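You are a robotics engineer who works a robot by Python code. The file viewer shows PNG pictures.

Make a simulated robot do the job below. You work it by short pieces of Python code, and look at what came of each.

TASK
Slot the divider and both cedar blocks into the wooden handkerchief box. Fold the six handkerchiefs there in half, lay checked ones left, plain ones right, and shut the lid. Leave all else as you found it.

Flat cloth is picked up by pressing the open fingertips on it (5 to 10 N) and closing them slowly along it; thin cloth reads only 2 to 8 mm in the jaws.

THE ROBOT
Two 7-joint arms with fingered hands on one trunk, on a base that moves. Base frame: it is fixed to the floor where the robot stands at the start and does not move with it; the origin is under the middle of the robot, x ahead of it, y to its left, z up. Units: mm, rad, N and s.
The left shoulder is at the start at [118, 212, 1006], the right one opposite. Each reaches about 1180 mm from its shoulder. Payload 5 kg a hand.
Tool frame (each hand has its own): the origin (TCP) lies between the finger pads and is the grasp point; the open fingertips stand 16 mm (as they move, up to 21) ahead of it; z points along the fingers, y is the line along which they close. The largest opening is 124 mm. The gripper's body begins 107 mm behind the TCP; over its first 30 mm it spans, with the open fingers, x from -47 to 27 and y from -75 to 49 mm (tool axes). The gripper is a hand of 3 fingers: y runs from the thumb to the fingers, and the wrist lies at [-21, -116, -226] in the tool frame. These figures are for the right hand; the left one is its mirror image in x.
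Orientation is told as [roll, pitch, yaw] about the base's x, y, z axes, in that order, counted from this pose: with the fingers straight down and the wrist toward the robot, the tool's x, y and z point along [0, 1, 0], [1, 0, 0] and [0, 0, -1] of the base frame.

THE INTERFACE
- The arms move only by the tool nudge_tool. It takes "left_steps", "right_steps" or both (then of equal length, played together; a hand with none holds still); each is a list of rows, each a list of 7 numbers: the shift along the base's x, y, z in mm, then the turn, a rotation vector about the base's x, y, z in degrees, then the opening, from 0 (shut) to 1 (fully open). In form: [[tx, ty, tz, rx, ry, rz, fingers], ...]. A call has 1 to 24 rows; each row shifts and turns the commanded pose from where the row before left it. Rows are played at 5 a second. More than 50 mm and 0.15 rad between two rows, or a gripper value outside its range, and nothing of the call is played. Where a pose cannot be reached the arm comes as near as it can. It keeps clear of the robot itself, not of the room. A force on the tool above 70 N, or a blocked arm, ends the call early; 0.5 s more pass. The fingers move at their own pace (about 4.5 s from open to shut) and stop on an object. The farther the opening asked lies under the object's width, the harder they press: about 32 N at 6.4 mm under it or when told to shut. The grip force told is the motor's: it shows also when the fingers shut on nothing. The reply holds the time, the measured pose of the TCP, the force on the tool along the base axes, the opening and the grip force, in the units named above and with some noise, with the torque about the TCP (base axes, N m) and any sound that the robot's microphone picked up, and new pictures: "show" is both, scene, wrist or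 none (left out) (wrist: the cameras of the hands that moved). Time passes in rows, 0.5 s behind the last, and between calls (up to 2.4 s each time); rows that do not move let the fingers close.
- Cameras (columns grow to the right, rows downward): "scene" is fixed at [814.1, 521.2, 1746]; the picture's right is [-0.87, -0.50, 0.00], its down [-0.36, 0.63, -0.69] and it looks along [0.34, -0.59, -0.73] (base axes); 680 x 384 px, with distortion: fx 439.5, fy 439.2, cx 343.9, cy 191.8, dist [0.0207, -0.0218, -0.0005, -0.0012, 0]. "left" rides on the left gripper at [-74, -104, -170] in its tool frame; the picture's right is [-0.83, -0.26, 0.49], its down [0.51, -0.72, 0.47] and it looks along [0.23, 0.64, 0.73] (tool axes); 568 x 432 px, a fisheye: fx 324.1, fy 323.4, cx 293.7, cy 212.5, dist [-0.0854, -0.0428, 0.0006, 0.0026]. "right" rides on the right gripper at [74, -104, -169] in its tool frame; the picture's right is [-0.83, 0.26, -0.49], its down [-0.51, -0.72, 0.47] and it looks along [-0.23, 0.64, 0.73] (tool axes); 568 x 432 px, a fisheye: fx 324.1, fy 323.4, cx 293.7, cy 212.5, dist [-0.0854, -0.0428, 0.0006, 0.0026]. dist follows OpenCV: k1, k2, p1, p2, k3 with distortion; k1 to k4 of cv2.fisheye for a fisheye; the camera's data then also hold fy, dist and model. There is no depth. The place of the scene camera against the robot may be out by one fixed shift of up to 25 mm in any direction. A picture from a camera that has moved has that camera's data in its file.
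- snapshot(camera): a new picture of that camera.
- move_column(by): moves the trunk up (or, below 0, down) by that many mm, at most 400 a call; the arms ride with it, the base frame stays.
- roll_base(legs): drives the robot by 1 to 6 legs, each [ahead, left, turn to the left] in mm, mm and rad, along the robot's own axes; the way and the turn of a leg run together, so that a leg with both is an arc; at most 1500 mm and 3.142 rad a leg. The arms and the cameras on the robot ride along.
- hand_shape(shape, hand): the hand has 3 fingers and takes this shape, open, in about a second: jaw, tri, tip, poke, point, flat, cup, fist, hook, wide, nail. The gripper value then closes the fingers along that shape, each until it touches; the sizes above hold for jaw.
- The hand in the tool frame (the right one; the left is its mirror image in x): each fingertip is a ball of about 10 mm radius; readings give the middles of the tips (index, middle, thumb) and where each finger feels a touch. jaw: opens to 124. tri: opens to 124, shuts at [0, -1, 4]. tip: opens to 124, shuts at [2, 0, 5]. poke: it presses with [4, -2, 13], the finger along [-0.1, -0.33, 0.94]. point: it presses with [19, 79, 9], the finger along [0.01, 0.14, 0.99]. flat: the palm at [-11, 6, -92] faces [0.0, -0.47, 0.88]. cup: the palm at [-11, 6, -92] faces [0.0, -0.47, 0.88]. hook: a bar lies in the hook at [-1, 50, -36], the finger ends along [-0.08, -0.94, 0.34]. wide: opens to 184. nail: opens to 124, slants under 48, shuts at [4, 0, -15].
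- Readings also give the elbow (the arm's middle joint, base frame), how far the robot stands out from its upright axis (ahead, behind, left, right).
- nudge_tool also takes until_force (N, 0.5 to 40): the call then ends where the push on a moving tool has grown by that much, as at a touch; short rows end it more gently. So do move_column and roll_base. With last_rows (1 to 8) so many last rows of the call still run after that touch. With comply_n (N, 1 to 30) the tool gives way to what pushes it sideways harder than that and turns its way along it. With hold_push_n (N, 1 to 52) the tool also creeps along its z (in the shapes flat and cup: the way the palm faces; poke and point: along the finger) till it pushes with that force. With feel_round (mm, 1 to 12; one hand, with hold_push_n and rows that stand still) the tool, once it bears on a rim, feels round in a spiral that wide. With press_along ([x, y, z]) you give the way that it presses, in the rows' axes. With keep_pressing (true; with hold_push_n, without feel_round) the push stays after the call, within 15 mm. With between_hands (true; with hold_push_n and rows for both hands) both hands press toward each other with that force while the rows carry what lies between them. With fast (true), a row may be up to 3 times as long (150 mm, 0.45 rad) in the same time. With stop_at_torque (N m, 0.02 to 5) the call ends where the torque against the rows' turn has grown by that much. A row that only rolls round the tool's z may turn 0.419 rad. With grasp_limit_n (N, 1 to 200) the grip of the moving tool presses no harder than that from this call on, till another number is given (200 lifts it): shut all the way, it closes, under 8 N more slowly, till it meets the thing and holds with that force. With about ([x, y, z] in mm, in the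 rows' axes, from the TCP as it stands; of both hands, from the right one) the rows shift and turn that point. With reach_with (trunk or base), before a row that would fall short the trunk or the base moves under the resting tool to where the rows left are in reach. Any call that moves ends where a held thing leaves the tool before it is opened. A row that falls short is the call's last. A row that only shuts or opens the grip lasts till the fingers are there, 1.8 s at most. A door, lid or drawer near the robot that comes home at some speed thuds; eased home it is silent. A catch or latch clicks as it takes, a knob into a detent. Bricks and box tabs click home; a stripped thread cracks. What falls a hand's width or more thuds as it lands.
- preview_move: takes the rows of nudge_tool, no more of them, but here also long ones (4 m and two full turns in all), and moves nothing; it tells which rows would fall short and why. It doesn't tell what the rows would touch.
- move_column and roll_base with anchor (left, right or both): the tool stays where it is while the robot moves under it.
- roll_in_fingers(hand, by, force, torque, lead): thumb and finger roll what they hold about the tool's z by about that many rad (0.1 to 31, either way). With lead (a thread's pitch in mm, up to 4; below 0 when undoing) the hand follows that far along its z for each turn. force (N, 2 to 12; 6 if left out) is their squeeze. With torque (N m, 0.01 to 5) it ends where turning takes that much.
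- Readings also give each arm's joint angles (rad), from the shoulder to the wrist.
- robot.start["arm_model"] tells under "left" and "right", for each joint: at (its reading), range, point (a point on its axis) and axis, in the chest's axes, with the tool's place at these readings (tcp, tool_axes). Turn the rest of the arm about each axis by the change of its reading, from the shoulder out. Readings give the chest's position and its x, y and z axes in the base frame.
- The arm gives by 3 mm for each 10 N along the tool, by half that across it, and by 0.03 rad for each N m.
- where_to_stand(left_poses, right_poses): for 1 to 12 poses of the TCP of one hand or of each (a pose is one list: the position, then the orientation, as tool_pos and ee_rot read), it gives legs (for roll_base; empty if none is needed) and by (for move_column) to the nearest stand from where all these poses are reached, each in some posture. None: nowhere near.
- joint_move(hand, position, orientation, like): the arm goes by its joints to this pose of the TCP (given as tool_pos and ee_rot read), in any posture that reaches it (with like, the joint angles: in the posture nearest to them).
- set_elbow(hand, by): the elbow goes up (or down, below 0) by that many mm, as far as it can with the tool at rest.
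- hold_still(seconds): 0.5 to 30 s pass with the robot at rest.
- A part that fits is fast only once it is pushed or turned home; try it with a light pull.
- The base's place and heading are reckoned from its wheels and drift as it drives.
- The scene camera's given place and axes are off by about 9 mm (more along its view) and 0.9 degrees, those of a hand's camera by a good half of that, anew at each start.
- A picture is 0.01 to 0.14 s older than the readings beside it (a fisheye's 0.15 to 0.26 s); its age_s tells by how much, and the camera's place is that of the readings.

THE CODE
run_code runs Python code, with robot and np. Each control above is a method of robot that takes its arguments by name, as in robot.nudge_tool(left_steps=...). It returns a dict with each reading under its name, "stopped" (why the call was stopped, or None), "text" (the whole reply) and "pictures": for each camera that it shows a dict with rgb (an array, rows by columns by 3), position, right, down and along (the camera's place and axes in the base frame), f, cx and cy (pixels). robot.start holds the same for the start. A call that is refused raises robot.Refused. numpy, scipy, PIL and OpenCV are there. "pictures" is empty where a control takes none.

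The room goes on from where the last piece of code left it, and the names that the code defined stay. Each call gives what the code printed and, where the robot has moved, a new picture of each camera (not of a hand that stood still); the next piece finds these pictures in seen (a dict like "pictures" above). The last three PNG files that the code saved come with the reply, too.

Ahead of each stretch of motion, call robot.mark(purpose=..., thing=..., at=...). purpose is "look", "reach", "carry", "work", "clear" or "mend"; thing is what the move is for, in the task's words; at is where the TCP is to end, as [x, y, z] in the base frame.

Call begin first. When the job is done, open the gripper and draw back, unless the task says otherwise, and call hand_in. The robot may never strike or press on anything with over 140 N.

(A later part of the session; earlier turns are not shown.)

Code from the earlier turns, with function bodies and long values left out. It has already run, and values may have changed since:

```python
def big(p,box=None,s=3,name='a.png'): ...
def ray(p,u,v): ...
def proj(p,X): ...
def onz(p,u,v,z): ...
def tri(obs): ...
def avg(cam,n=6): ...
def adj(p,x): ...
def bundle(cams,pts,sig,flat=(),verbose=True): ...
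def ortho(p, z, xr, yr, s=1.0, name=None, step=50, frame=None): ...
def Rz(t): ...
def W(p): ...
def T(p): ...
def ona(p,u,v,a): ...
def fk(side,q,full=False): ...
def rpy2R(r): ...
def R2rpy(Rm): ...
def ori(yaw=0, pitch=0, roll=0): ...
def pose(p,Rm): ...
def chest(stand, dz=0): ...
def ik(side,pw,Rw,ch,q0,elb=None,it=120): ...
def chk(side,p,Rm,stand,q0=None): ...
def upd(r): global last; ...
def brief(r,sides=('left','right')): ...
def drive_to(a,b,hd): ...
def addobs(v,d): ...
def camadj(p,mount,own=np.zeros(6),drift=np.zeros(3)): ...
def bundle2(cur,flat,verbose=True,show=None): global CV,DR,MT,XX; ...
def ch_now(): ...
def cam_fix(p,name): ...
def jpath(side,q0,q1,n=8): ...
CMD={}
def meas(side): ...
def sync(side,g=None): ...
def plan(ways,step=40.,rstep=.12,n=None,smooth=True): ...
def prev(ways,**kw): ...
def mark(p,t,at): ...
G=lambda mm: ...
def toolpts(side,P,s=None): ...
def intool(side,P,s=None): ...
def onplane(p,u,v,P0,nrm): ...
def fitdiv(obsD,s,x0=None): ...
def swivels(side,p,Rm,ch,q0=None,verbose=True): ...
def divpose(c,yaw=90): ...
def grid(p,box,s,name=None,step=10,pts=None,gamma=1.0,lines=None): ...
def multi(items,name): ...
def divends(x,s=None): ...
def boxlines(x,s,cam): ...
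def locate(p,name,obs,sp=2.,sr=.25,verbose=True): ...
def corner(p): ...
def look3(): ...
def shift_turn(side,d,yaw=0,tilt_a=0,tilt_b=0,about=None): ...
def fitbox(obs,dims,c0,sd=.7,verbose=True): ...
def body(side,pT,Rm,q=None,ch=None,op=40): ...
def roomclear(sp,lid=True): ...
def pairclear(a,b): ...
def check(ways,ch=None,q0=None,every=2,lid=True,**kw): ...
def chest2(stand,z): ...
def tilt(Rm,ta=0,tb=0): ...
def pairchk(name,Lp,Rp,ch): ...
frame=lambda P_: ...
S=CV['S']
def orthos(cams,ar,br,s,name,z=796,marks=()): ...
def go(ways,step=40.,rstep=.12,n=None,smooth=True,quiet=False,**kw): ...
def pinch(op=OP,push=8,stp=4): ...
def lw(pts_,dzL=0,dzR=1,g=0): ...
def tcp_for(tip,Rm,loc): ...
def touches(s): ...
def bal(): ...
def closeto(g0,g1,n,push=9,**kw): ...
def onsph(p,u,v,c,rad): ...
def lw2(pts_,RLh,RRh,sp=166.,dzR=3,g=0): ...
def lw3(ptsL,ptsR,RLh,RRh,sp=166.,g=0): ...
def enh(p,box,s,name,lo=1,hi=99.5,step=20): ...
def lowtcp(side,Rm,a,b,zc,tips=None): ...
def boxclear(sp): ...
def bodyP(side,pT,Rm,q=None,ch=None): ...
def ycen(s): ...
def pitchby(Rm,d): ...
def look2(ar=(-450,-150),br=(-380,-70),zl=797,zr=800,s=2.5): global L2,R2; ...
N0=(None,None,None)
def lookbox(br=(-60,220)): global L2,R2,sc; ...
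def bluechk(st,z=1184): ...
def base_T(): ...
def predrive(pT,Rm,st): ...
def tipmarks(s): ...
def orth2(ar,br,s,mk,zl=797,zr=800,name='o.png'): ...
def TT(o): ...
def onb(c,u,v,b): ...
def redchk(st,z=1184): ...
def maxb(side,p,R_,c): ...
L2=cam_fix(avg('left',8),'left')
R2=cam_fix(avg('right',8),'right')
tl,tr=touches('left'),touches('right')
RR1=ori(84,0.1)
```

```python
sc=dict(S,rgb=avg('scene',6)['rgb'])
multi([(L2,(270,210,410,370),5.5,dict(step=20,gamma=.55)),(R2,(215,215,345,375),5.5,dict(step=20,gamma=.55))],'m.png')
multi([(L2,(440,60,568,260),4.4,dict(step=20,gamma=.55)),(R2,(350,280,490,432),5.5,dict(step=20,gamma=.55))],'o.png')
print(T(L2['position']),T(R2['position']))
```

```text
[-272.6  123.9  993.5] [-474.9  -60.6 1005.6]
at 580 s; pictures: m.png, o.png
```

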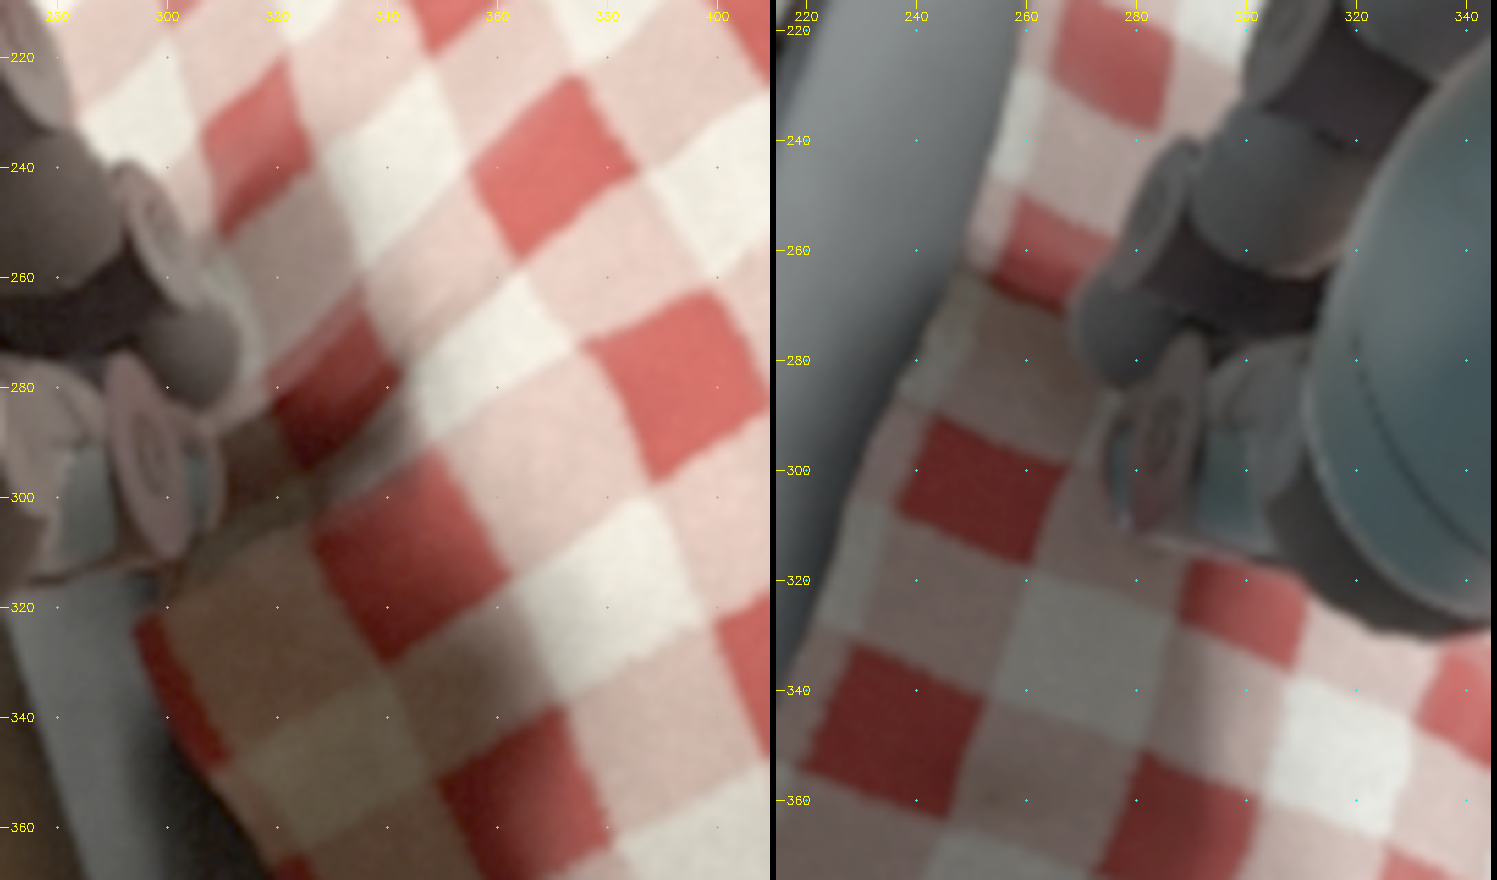

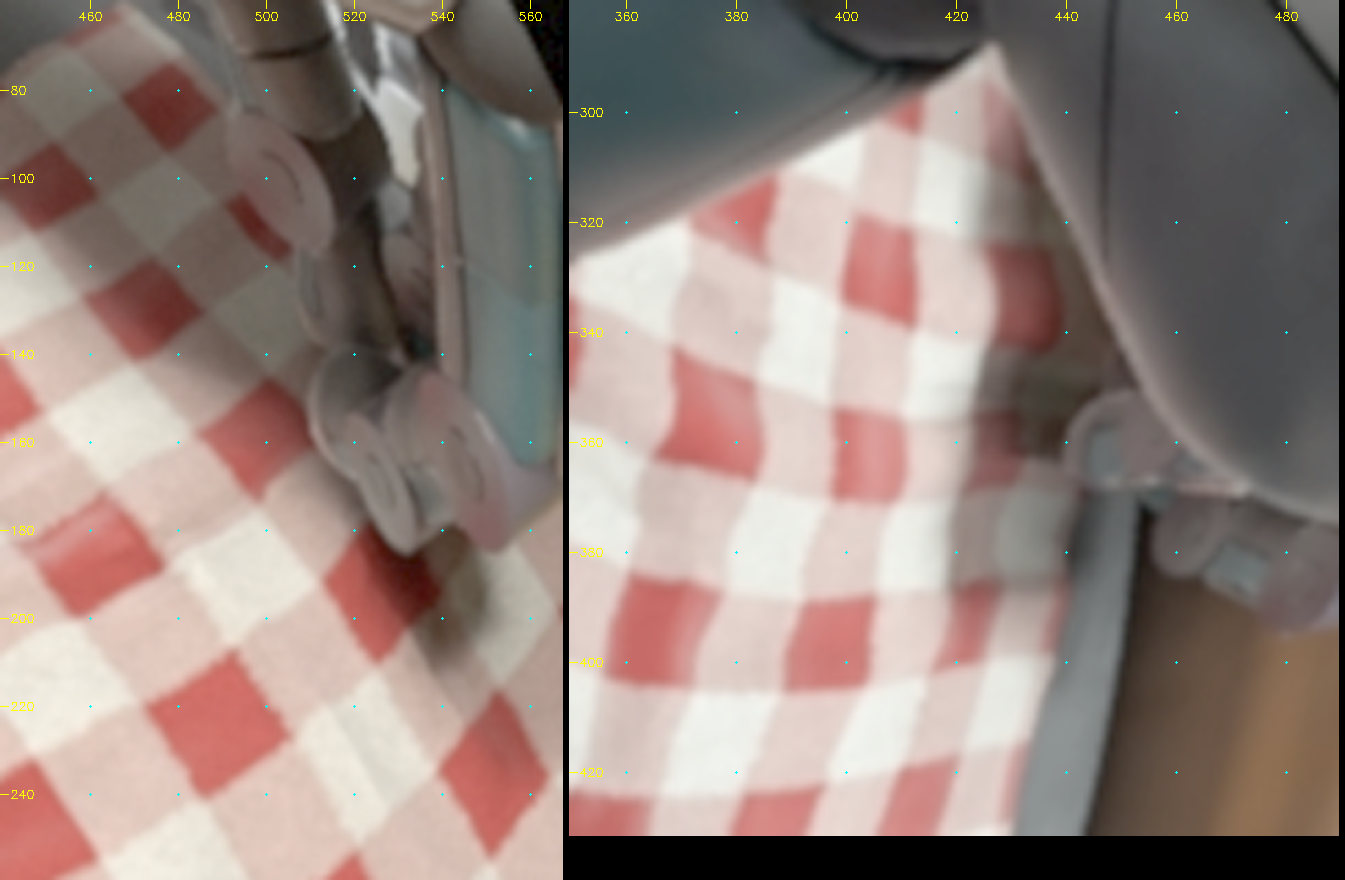

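```python
mark('mend','red checked handkerchief',[-192,13,813])
RL1=tilt(ori(-93,1.1),0,-5);RR1=ori(84,0.1)
r=go({'left':[([-192,13,832],RL1,G(25)),([-192,13,816],None,None)],'right':[([-396,27.5,835],RR1,G(31)),([-396,27.5,819],None,None)]},n=[7,4],quiet=True)
r=go({'left':[N0],'right':[N0]},n=[4],hold_push_n=8)
bal()
def lk(ar=(-470,-130),br=(-150,190)):
    look2(ar,br)
    mk=tipmarks('left')+tipmarks('right')
    orth2(ar,br,2.5,mk)
    multi([(L2,(260,200,410,370),5,dict(step=20,gamma=.55)),(R2,(205,205,355,375),5,dict(step=20,gamma=.55))],'m.png')
lk()
```

```text
t 584.1 stopped: None
  l T [-190.7   12.3  814.3] rpy [  5.1  -0.8 -92.9] F [0.6 0.8 6.1] open 26.4 grip 0.0 elb [-520.  405. 1125.] q [1.41, 1.44, -1.13, 2.12, 1.9, -0.94, -1.11]
  r T [-394.4   26.1  817.3] rpy [ 0.1 -0.1 84. ] F [ 1.2 -0.2  7.7] open 31.0 grip 0.0 elb [-238. -506.  988.] q [1.73, 0.05, -1.62, 2.14, 0.87, -1.16, 0.57]
   | left_mean force: [-0.14, 1.3, 6.48]
   | left_touch: [[-14.5, 23.8, 16.1], -, [-4.9, -28.5, 15.7]]
   | right_mean force: [1.3, -0.49, 6.93]
   | right_touch: [[13.4, 26.0, 16.6], -, [4.9, -31.9, 15.8]]
   | left joints allow a turn about the tool's z of: [2.618, -1.745]
   | right joints allow a turn about the tool's z of: [1.745, -2.443]
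left F [ 1.1 -0.8 -6. ] load centre y 16 [True, False, True] open 26.4  [[-8.5, 22.2, 5.1], [15.7, 22.4, 5.2], [-0.8, -24.1, 3.0]]
right F [-1.2 -0.1 -7.7] load centre y -3 [True, False, True] open 31.0  [[8.5, 24.7, 5.1], [-16.2, 24.7, 4.6], [-0.4, -27.1, 4.4]]
at 584 s; pictures: scene, right, left, o.png, m.png
```

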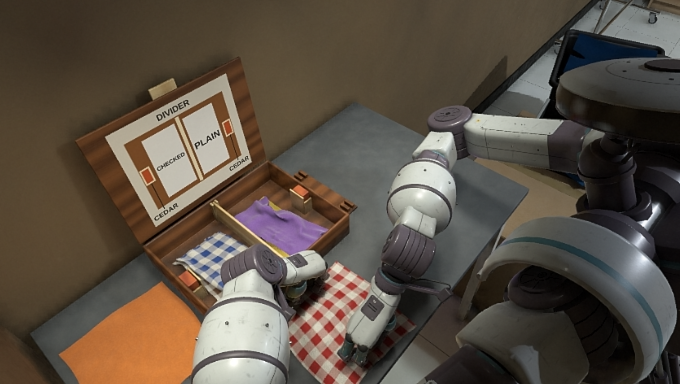

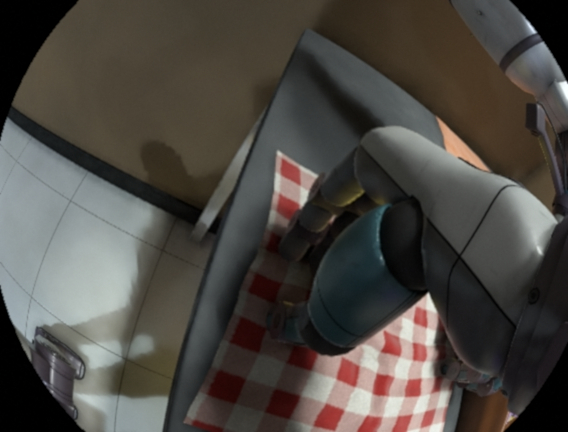

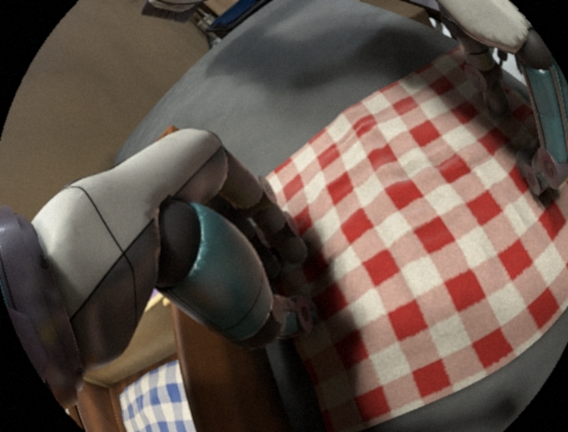

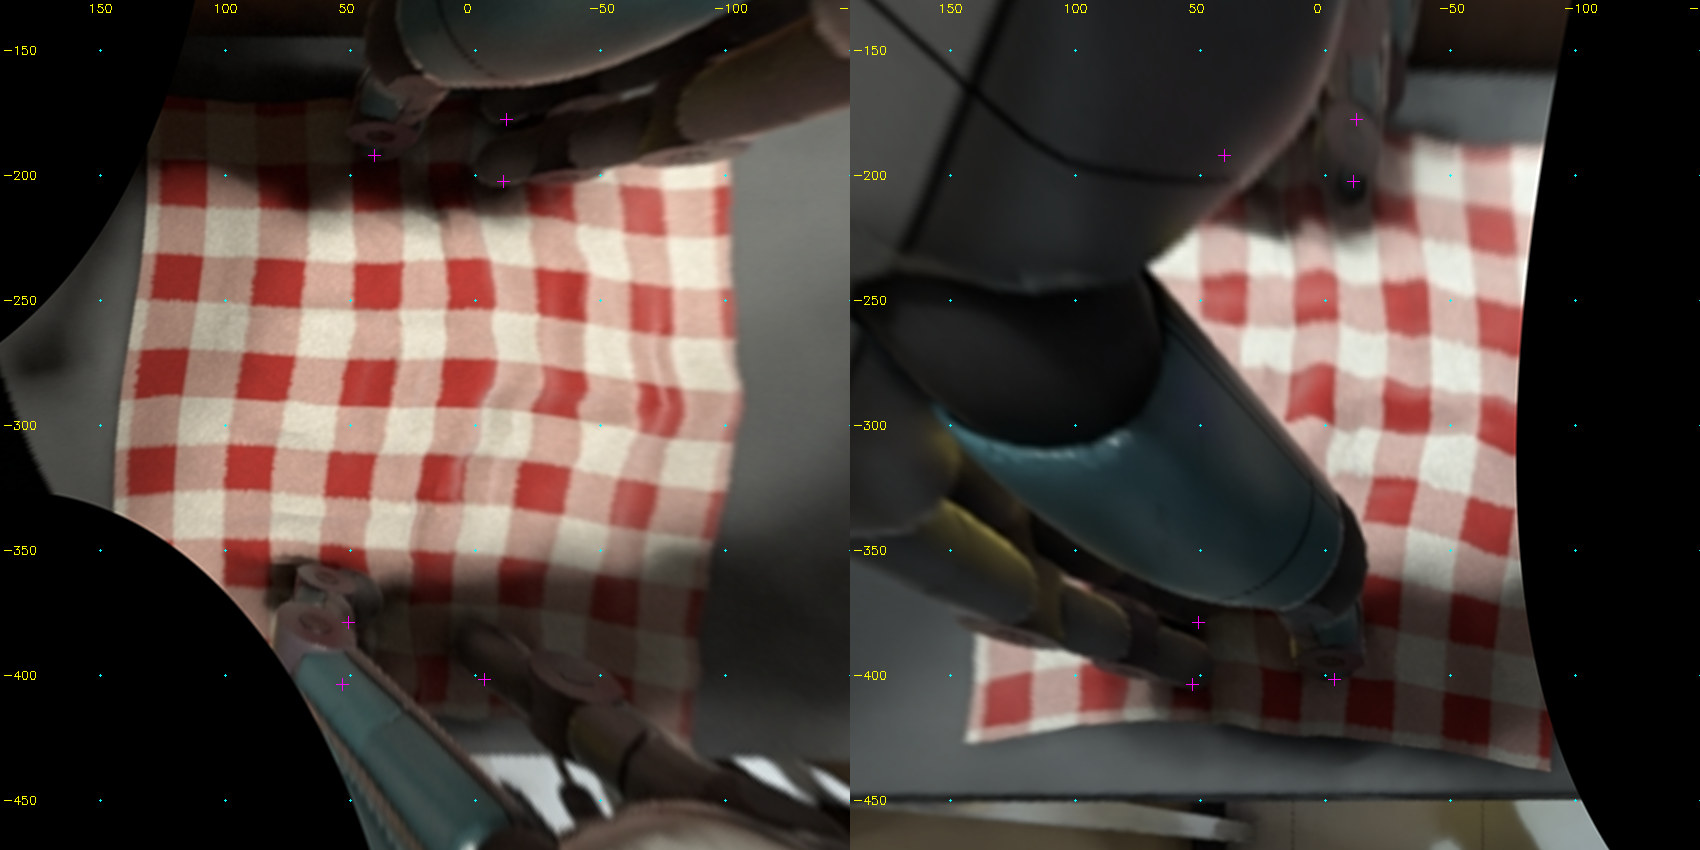

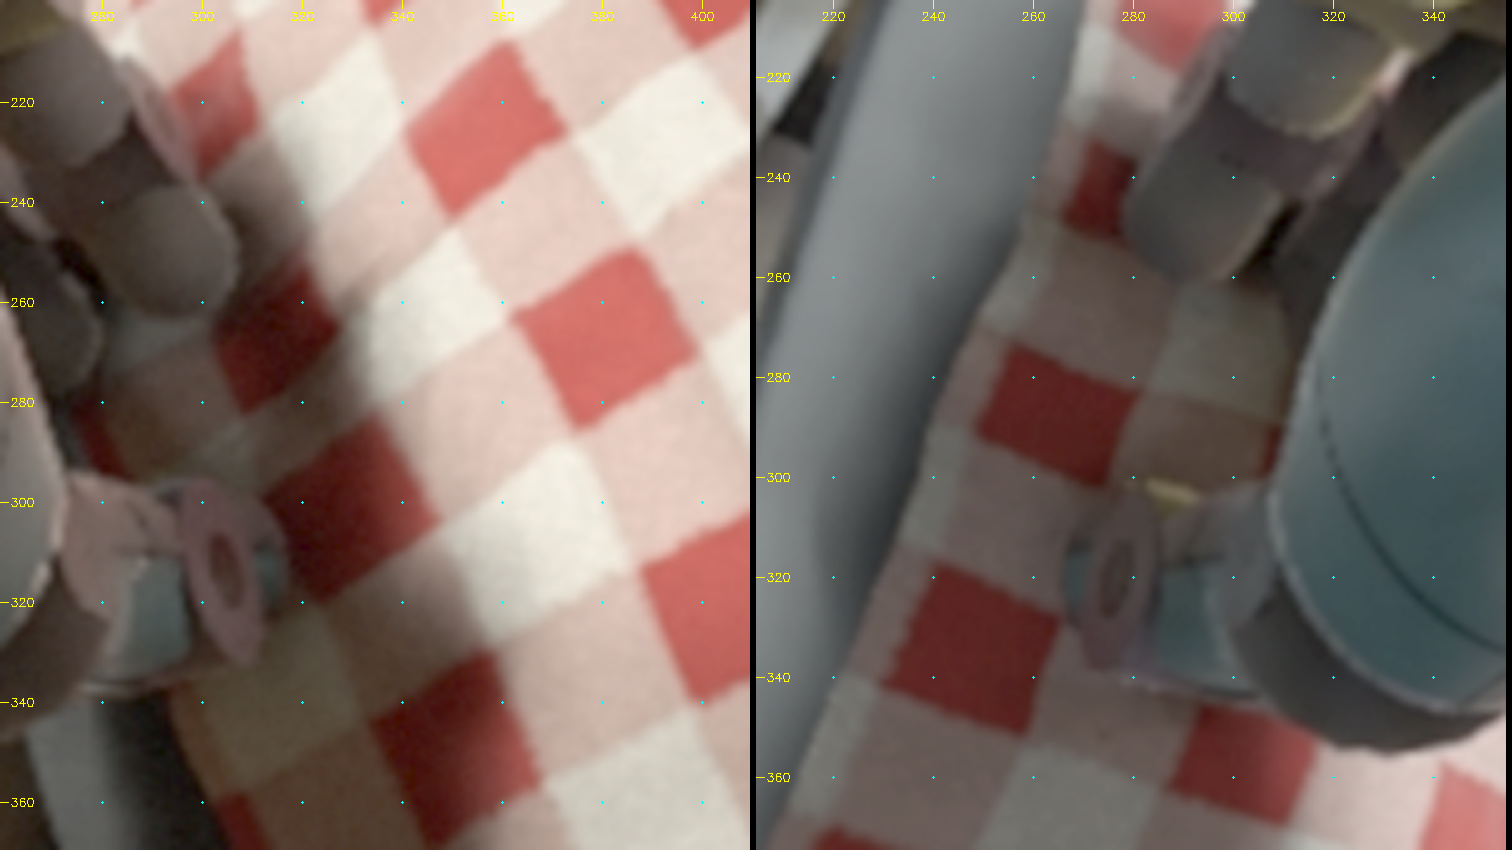

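```python
mark('work','red checked handkerchief',[-191,12,814])
RL1=tilt(ori(-93,1.3),0,-5)
r=go({'left':[(None,RL1,None),(None,None,G(17))],'right':[N0,(None,None,G(21))]},n=[2,5],hold_push_n=8.5)
bal()
lk()
```

```text
t 586.0 stopped: stopped in row 5 (right hand): the held thing left the tool; the commanded pose is now the measured one
  l T [-190.5   11.9  812.9] rpy [  5.   -1.4 -92.8] F [0.1 0.6 0.5] open 18.2 grip 7.4 elb [-520.  405. 1125.] q [1.4, 1.45, -1.13, 2.12, 1.92, -0.94, -1.12]
  r T [-394.7   27.8  817.9] rpy [ 0.2 -0.4 84. ] F [ 0.4 -0.2  2.1] open 17.6 grip 0.0 elb [-238. -505.  987.] q [1.73, 0.05, -1.62, 2.15, 0.87, -1.16, 0.57]
   | left_mean force: [-0.8, -2.35, 6.17]
   | right_mean force: [0.88, 1.71, 7.85]
   | right_touch: [[13.7, 20.4, 17.3], -, [4.0, -24.4, 16.8]]
   | left joints allow a turn about the tool's z of: [2.618, -1.745]
   | right joints allow a turn about the tool's z of: [1.745, -2.269]
   | stopped in row 5 (right hand): the held thing left the tool; the commanded pose is now the measured one
left F [ 0.1 -0.6 -0.5] load centre y nan [False, False, False] open 18.2  [[-8.9, 14.3, 2.6], [16.1, 16.4, 3.7], [-0.9, -13.0, 0.7]]
right F [-0.4 -0.2 -2.1] load centre y -9 [True, False, True] open 17.6  [[8.0, 18.5, 5.2], [-16.9, 19.9, 4.8], [0.1, -20.1, 3.8]]
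at 586 s; pictures: scene, right, left, o.png, m.png
```

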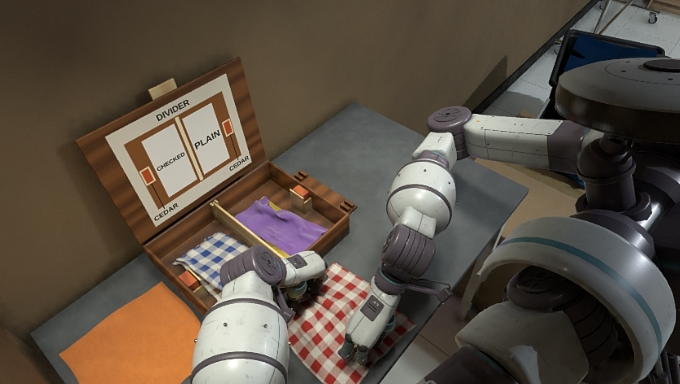

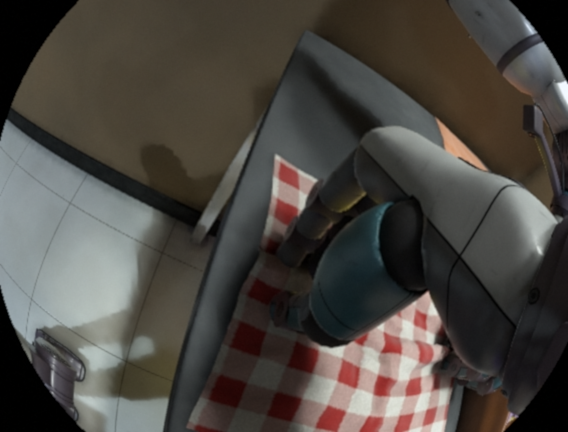

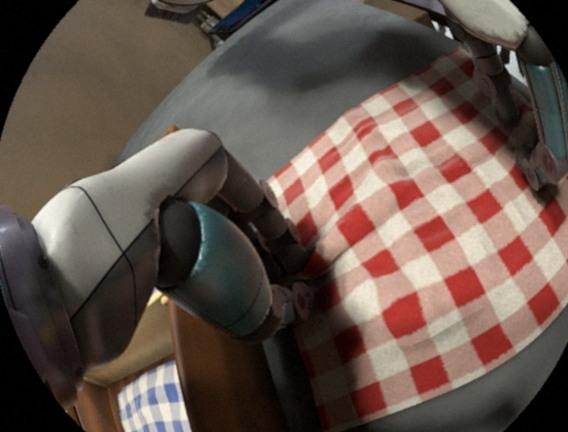

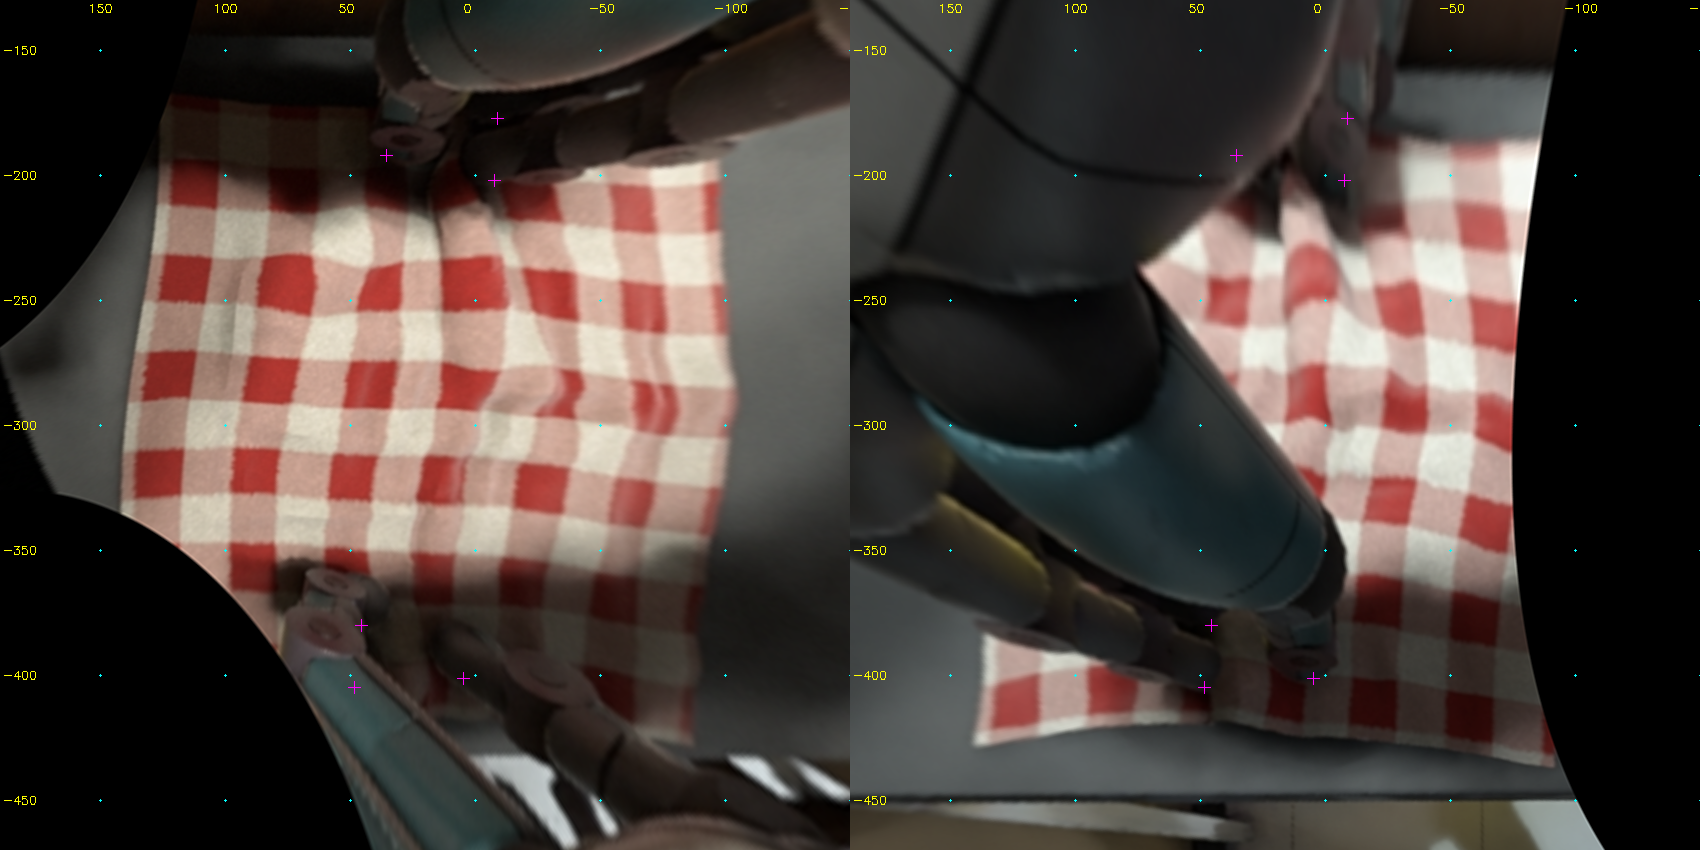

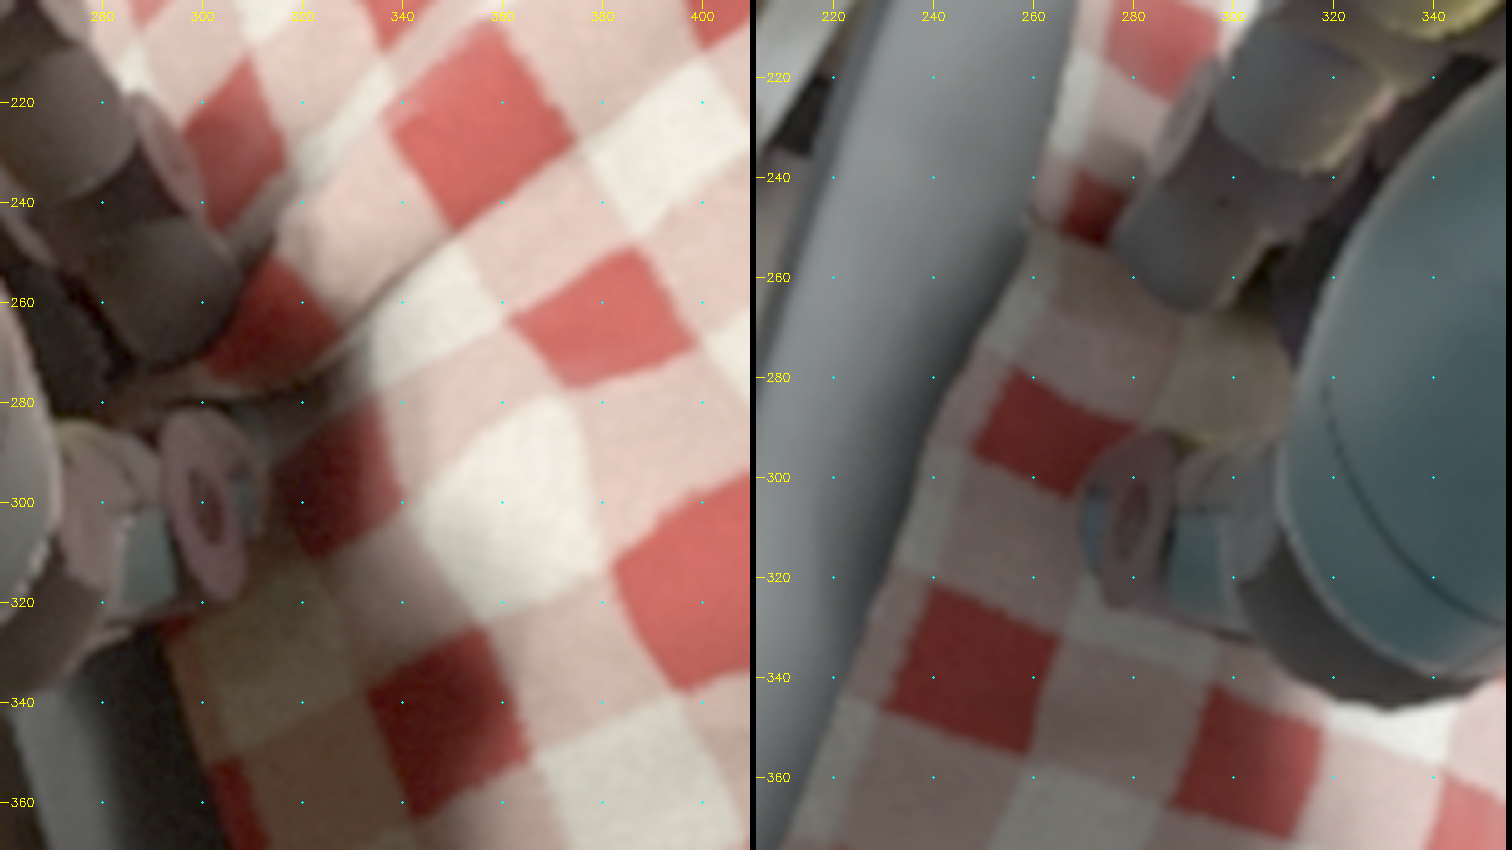

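```python
print(CMD['left'][2]*124,CMD['right'][2]*124)
CMD['right'][1]=RR1;CMD['right'][2]=G(17.6)
r=go({'right':[N0]},n=[4],hold_push_n=9,quiet=True)
bal()
r=go({'right':[(None,None,0)]},n=[8],hold_push_n=9)
bal()
lk()
```

```text
17.0 21.0
t 587.3 stopped: stopped in row 3 (right hand): the held thing left the tool; the commanded pose is now the measured one
  r T [-395.3   26.9  817.6] rpy [ 0.2 -0.1 84. ] F [0.7 0.7 3.1] open 15.6 grip 0.0 elb [-238. -505.  988.] q [1.73, 0.05, -1.62, 2.14, 0.87, -1.16, 0.57]
   | left_mean force: [0.11, 0.4, 1.25]
   | left_touch: [-, -, [-5.3, -18.9, 15.7]]
   | right_mean force: [0.07, -3.01, 6.72]
   | right_touch: [-, -, [4.7, -24.1, 17.5]]
   | right joints allow a turn about the tool's z of: [1.745, -2.269]
   | stopped in row 3 (right hand): the held thing left the tool; the commanded pose is now the measured one
left F [ 0.3  0.3 -1.2] load centre y 4 [False, False, True] open 13.1  [[-9.2, 15.3, 3.7], [15.2, 15.5, 4.7], [0.2, -15.1, 2.7]]
right F [-0.6  0.8 -3.1] load centre y -33 [False, False, True] open 15.6  [[8.1, 18.1, 5.1], [-15.8, 19.4, 5.0], [-0.4, -18.4, 3.7]]
t 590.2 stopped: None
  r T [-395.3   25.8  817.9] rpy [ 0.2  0.1 84.1] F [-0.4 -3.5  8.2] open 0.0 grip 7.7 elb [-238. -505.  988.] q [1.73, 0.05, -1.62, 2.14, 0.87, -1.17, 0.56]
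   | left_mean force: [-0.14, -0.13, 2.07]
   | left_touch: [-, -, [-4.5, -18.7, 15.6]]
   | right_mean force: [-0.95, -3.85, 8.75]
   | right_touch: [-, -, [2.7, -9.0, 11.1]]
   | right joints allow a turn about the tool's z of: [1.745, -2.269]
left F [ 0.2  0.5 -2. ] load centre y 1 [False, False, True] open 13.0  [[-9.2, 15.3, 3.7], [15.2, 15.5, 4.7], [-0.9, -15.4, 3.0]]
right F [ 0.1 -3.6 -8.2] load centre y -19 [False, False, True] open 0.0  [[8.7, 4.5, 4.9], [-15.9, 1.4, 4.1], [-1.0, -8.6, 4.4]]
at 590 s; pictures: scene, right, left, o.png, m.png
```

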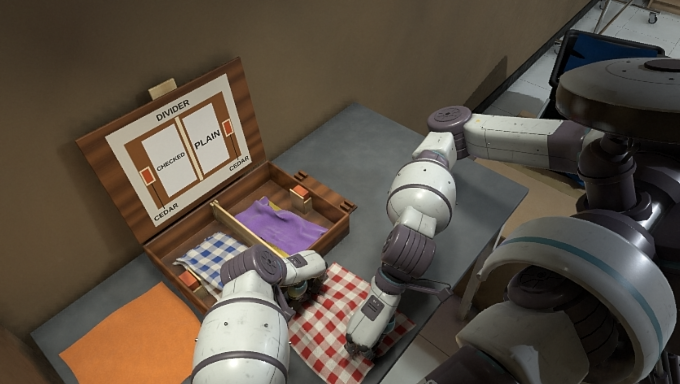

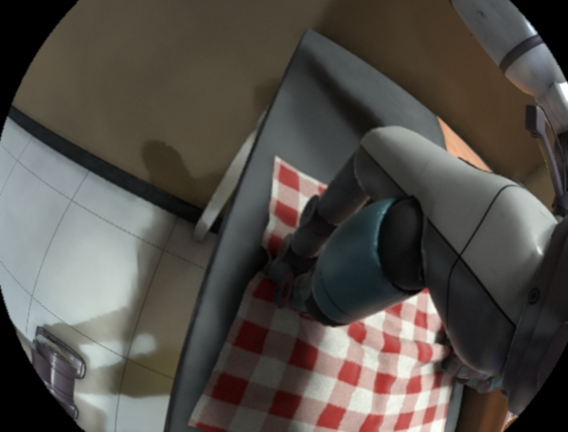

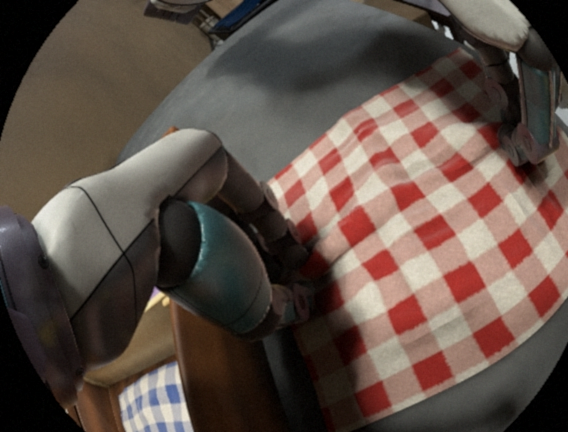

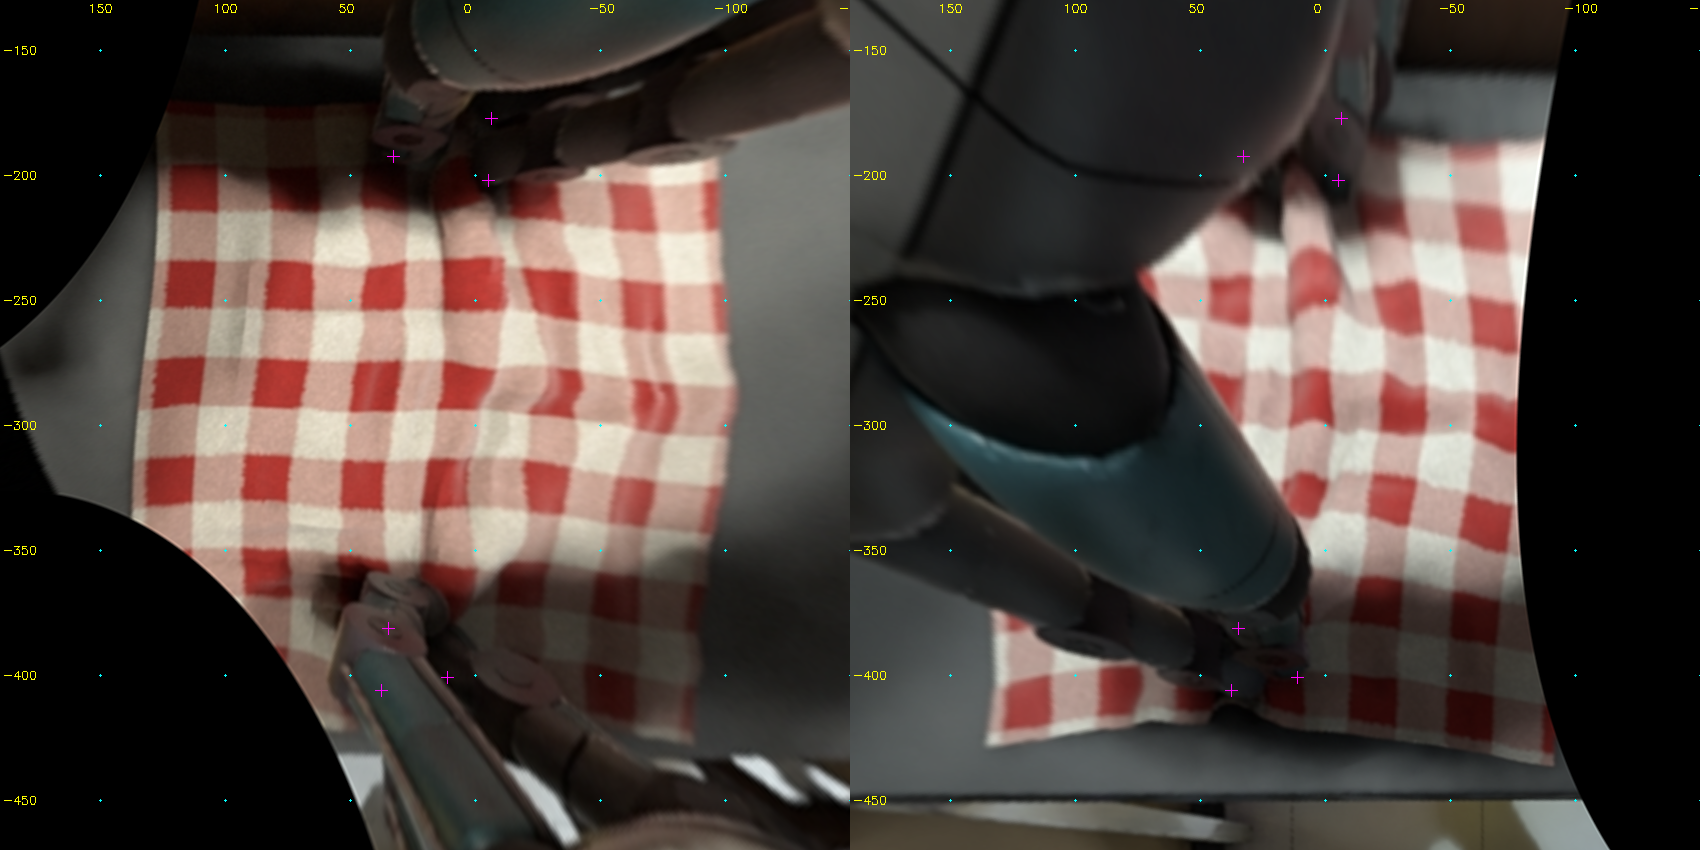

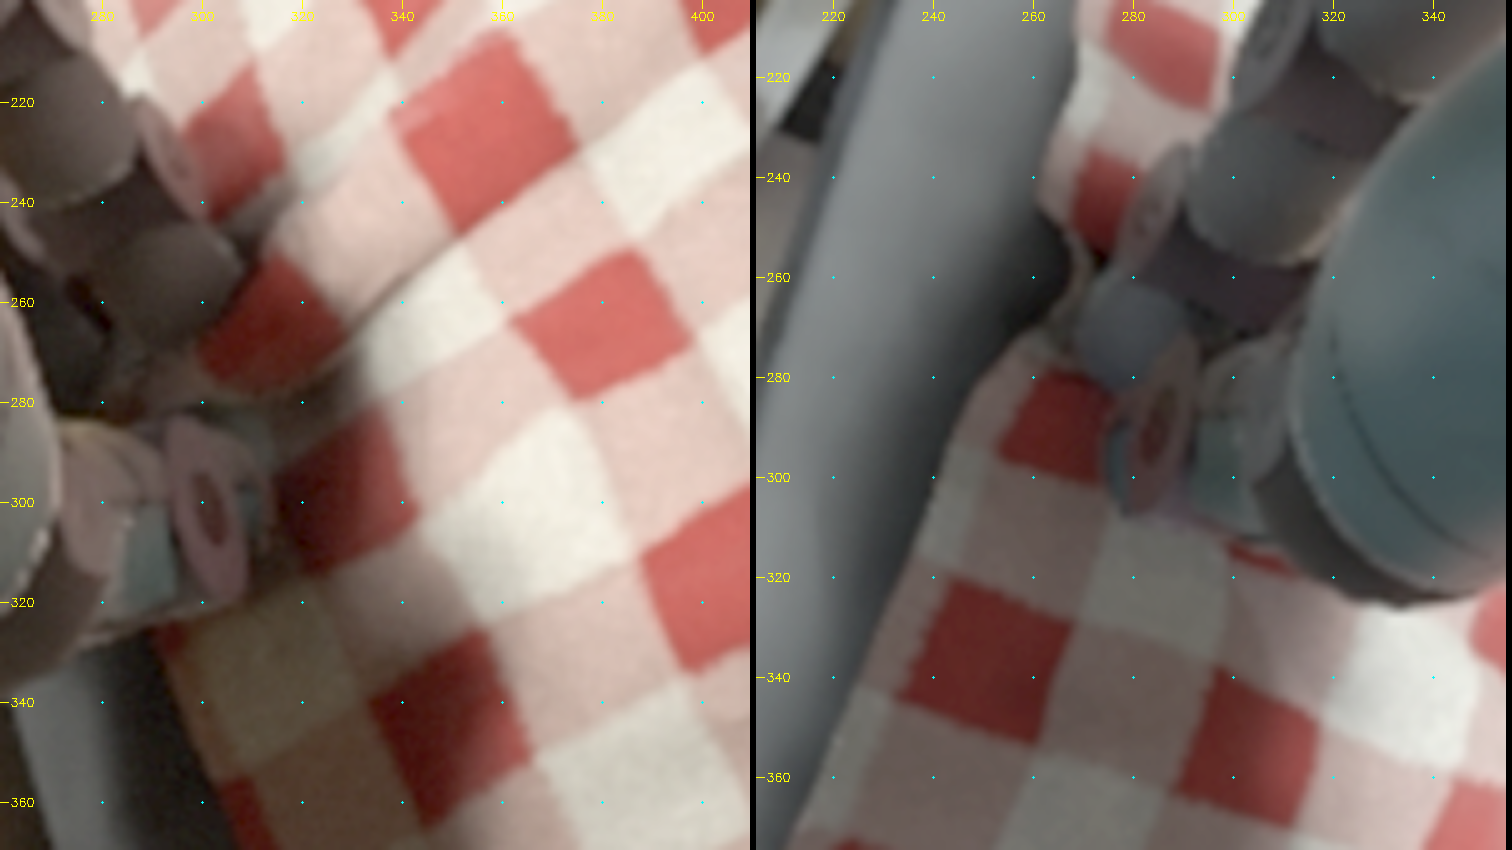

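```python
r=go({'left':[(None,None,0)]},n=[7],hold_push_n=3,quiet=True)
bal()
mark('carry','red checked handkerchief',[-191,12,835])
r=go({'left':[([-191,12,817],None,None),N0,([-191,12,833],None,None)],'right':[([-396,27,820],None,None),N0,([-396,27,836],None,None)]},n=[2,2,4])
bal()
lk()
```

```text
left F [ 1.9  0.  -3.4] load centre y 10 [False, False, False] open 5.0  [[-9.4, 7.7, 3.0], [16.2, 9.0, 4.5], [-0.8, -5.6, 1.1]]
right F [ 0.1 -3.1 -8.3] load centre y -19 [False, False, True] open 0.0  [[8.7, 4.5, 4.9], [-15.9, 1.4, 4.1], [-1.0, -8.6, 4.4]]
t 593.7 stopped: stopped in row 4 (left hand): the held thing left the tool; the commanded pose is now the measured one
  l T [-190.7   11.5  816.2] rpy [  5.   -1.4 -92.9] F [0.1 0.3 0.2] open 3.5 grip 0.1 elb [-521.  406. 1126.] q [1.4, 1.45, -1.12, 2.12, 1.92, -0.94, -1.12]
  r T [-395.6   27.4  819.5] rpy [ 0.2 -0.1 84. ] F [0.7 0.  0.6] open 0.0 grip 7.8 elb [-238. -504.  988.] q [1.73, 0.05, -1.62, 2.15, 0.87, -1.17, 0.57]
   | left joints allow a turn about the tool's z of: [2.618, -1.745]
   | right joints allow a turn about the tool's z of: [1.745, -2.269]
   | stopped in row 4 (left hand): the held thing left the tool; the commanded pose is now the measured one
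left F [ 0.1 -0.3 -0.2] load centre y nan [False, False, False] open 3.5  [[-9.4, 8.9, 3.4], [16.1, 9.1, 5.0], [0.3, -9.9, 2.1]]
right F [-0.7  0.1 -0.6] load centre y nan [False, False, False] open 0.0  [[8.7, 4.5, 4.9], [-15.0, 1.1, 4.8], [-0.7, -8.9, 3.7]]
at 595 s; pictures: scene, left, o.png, m.png
```

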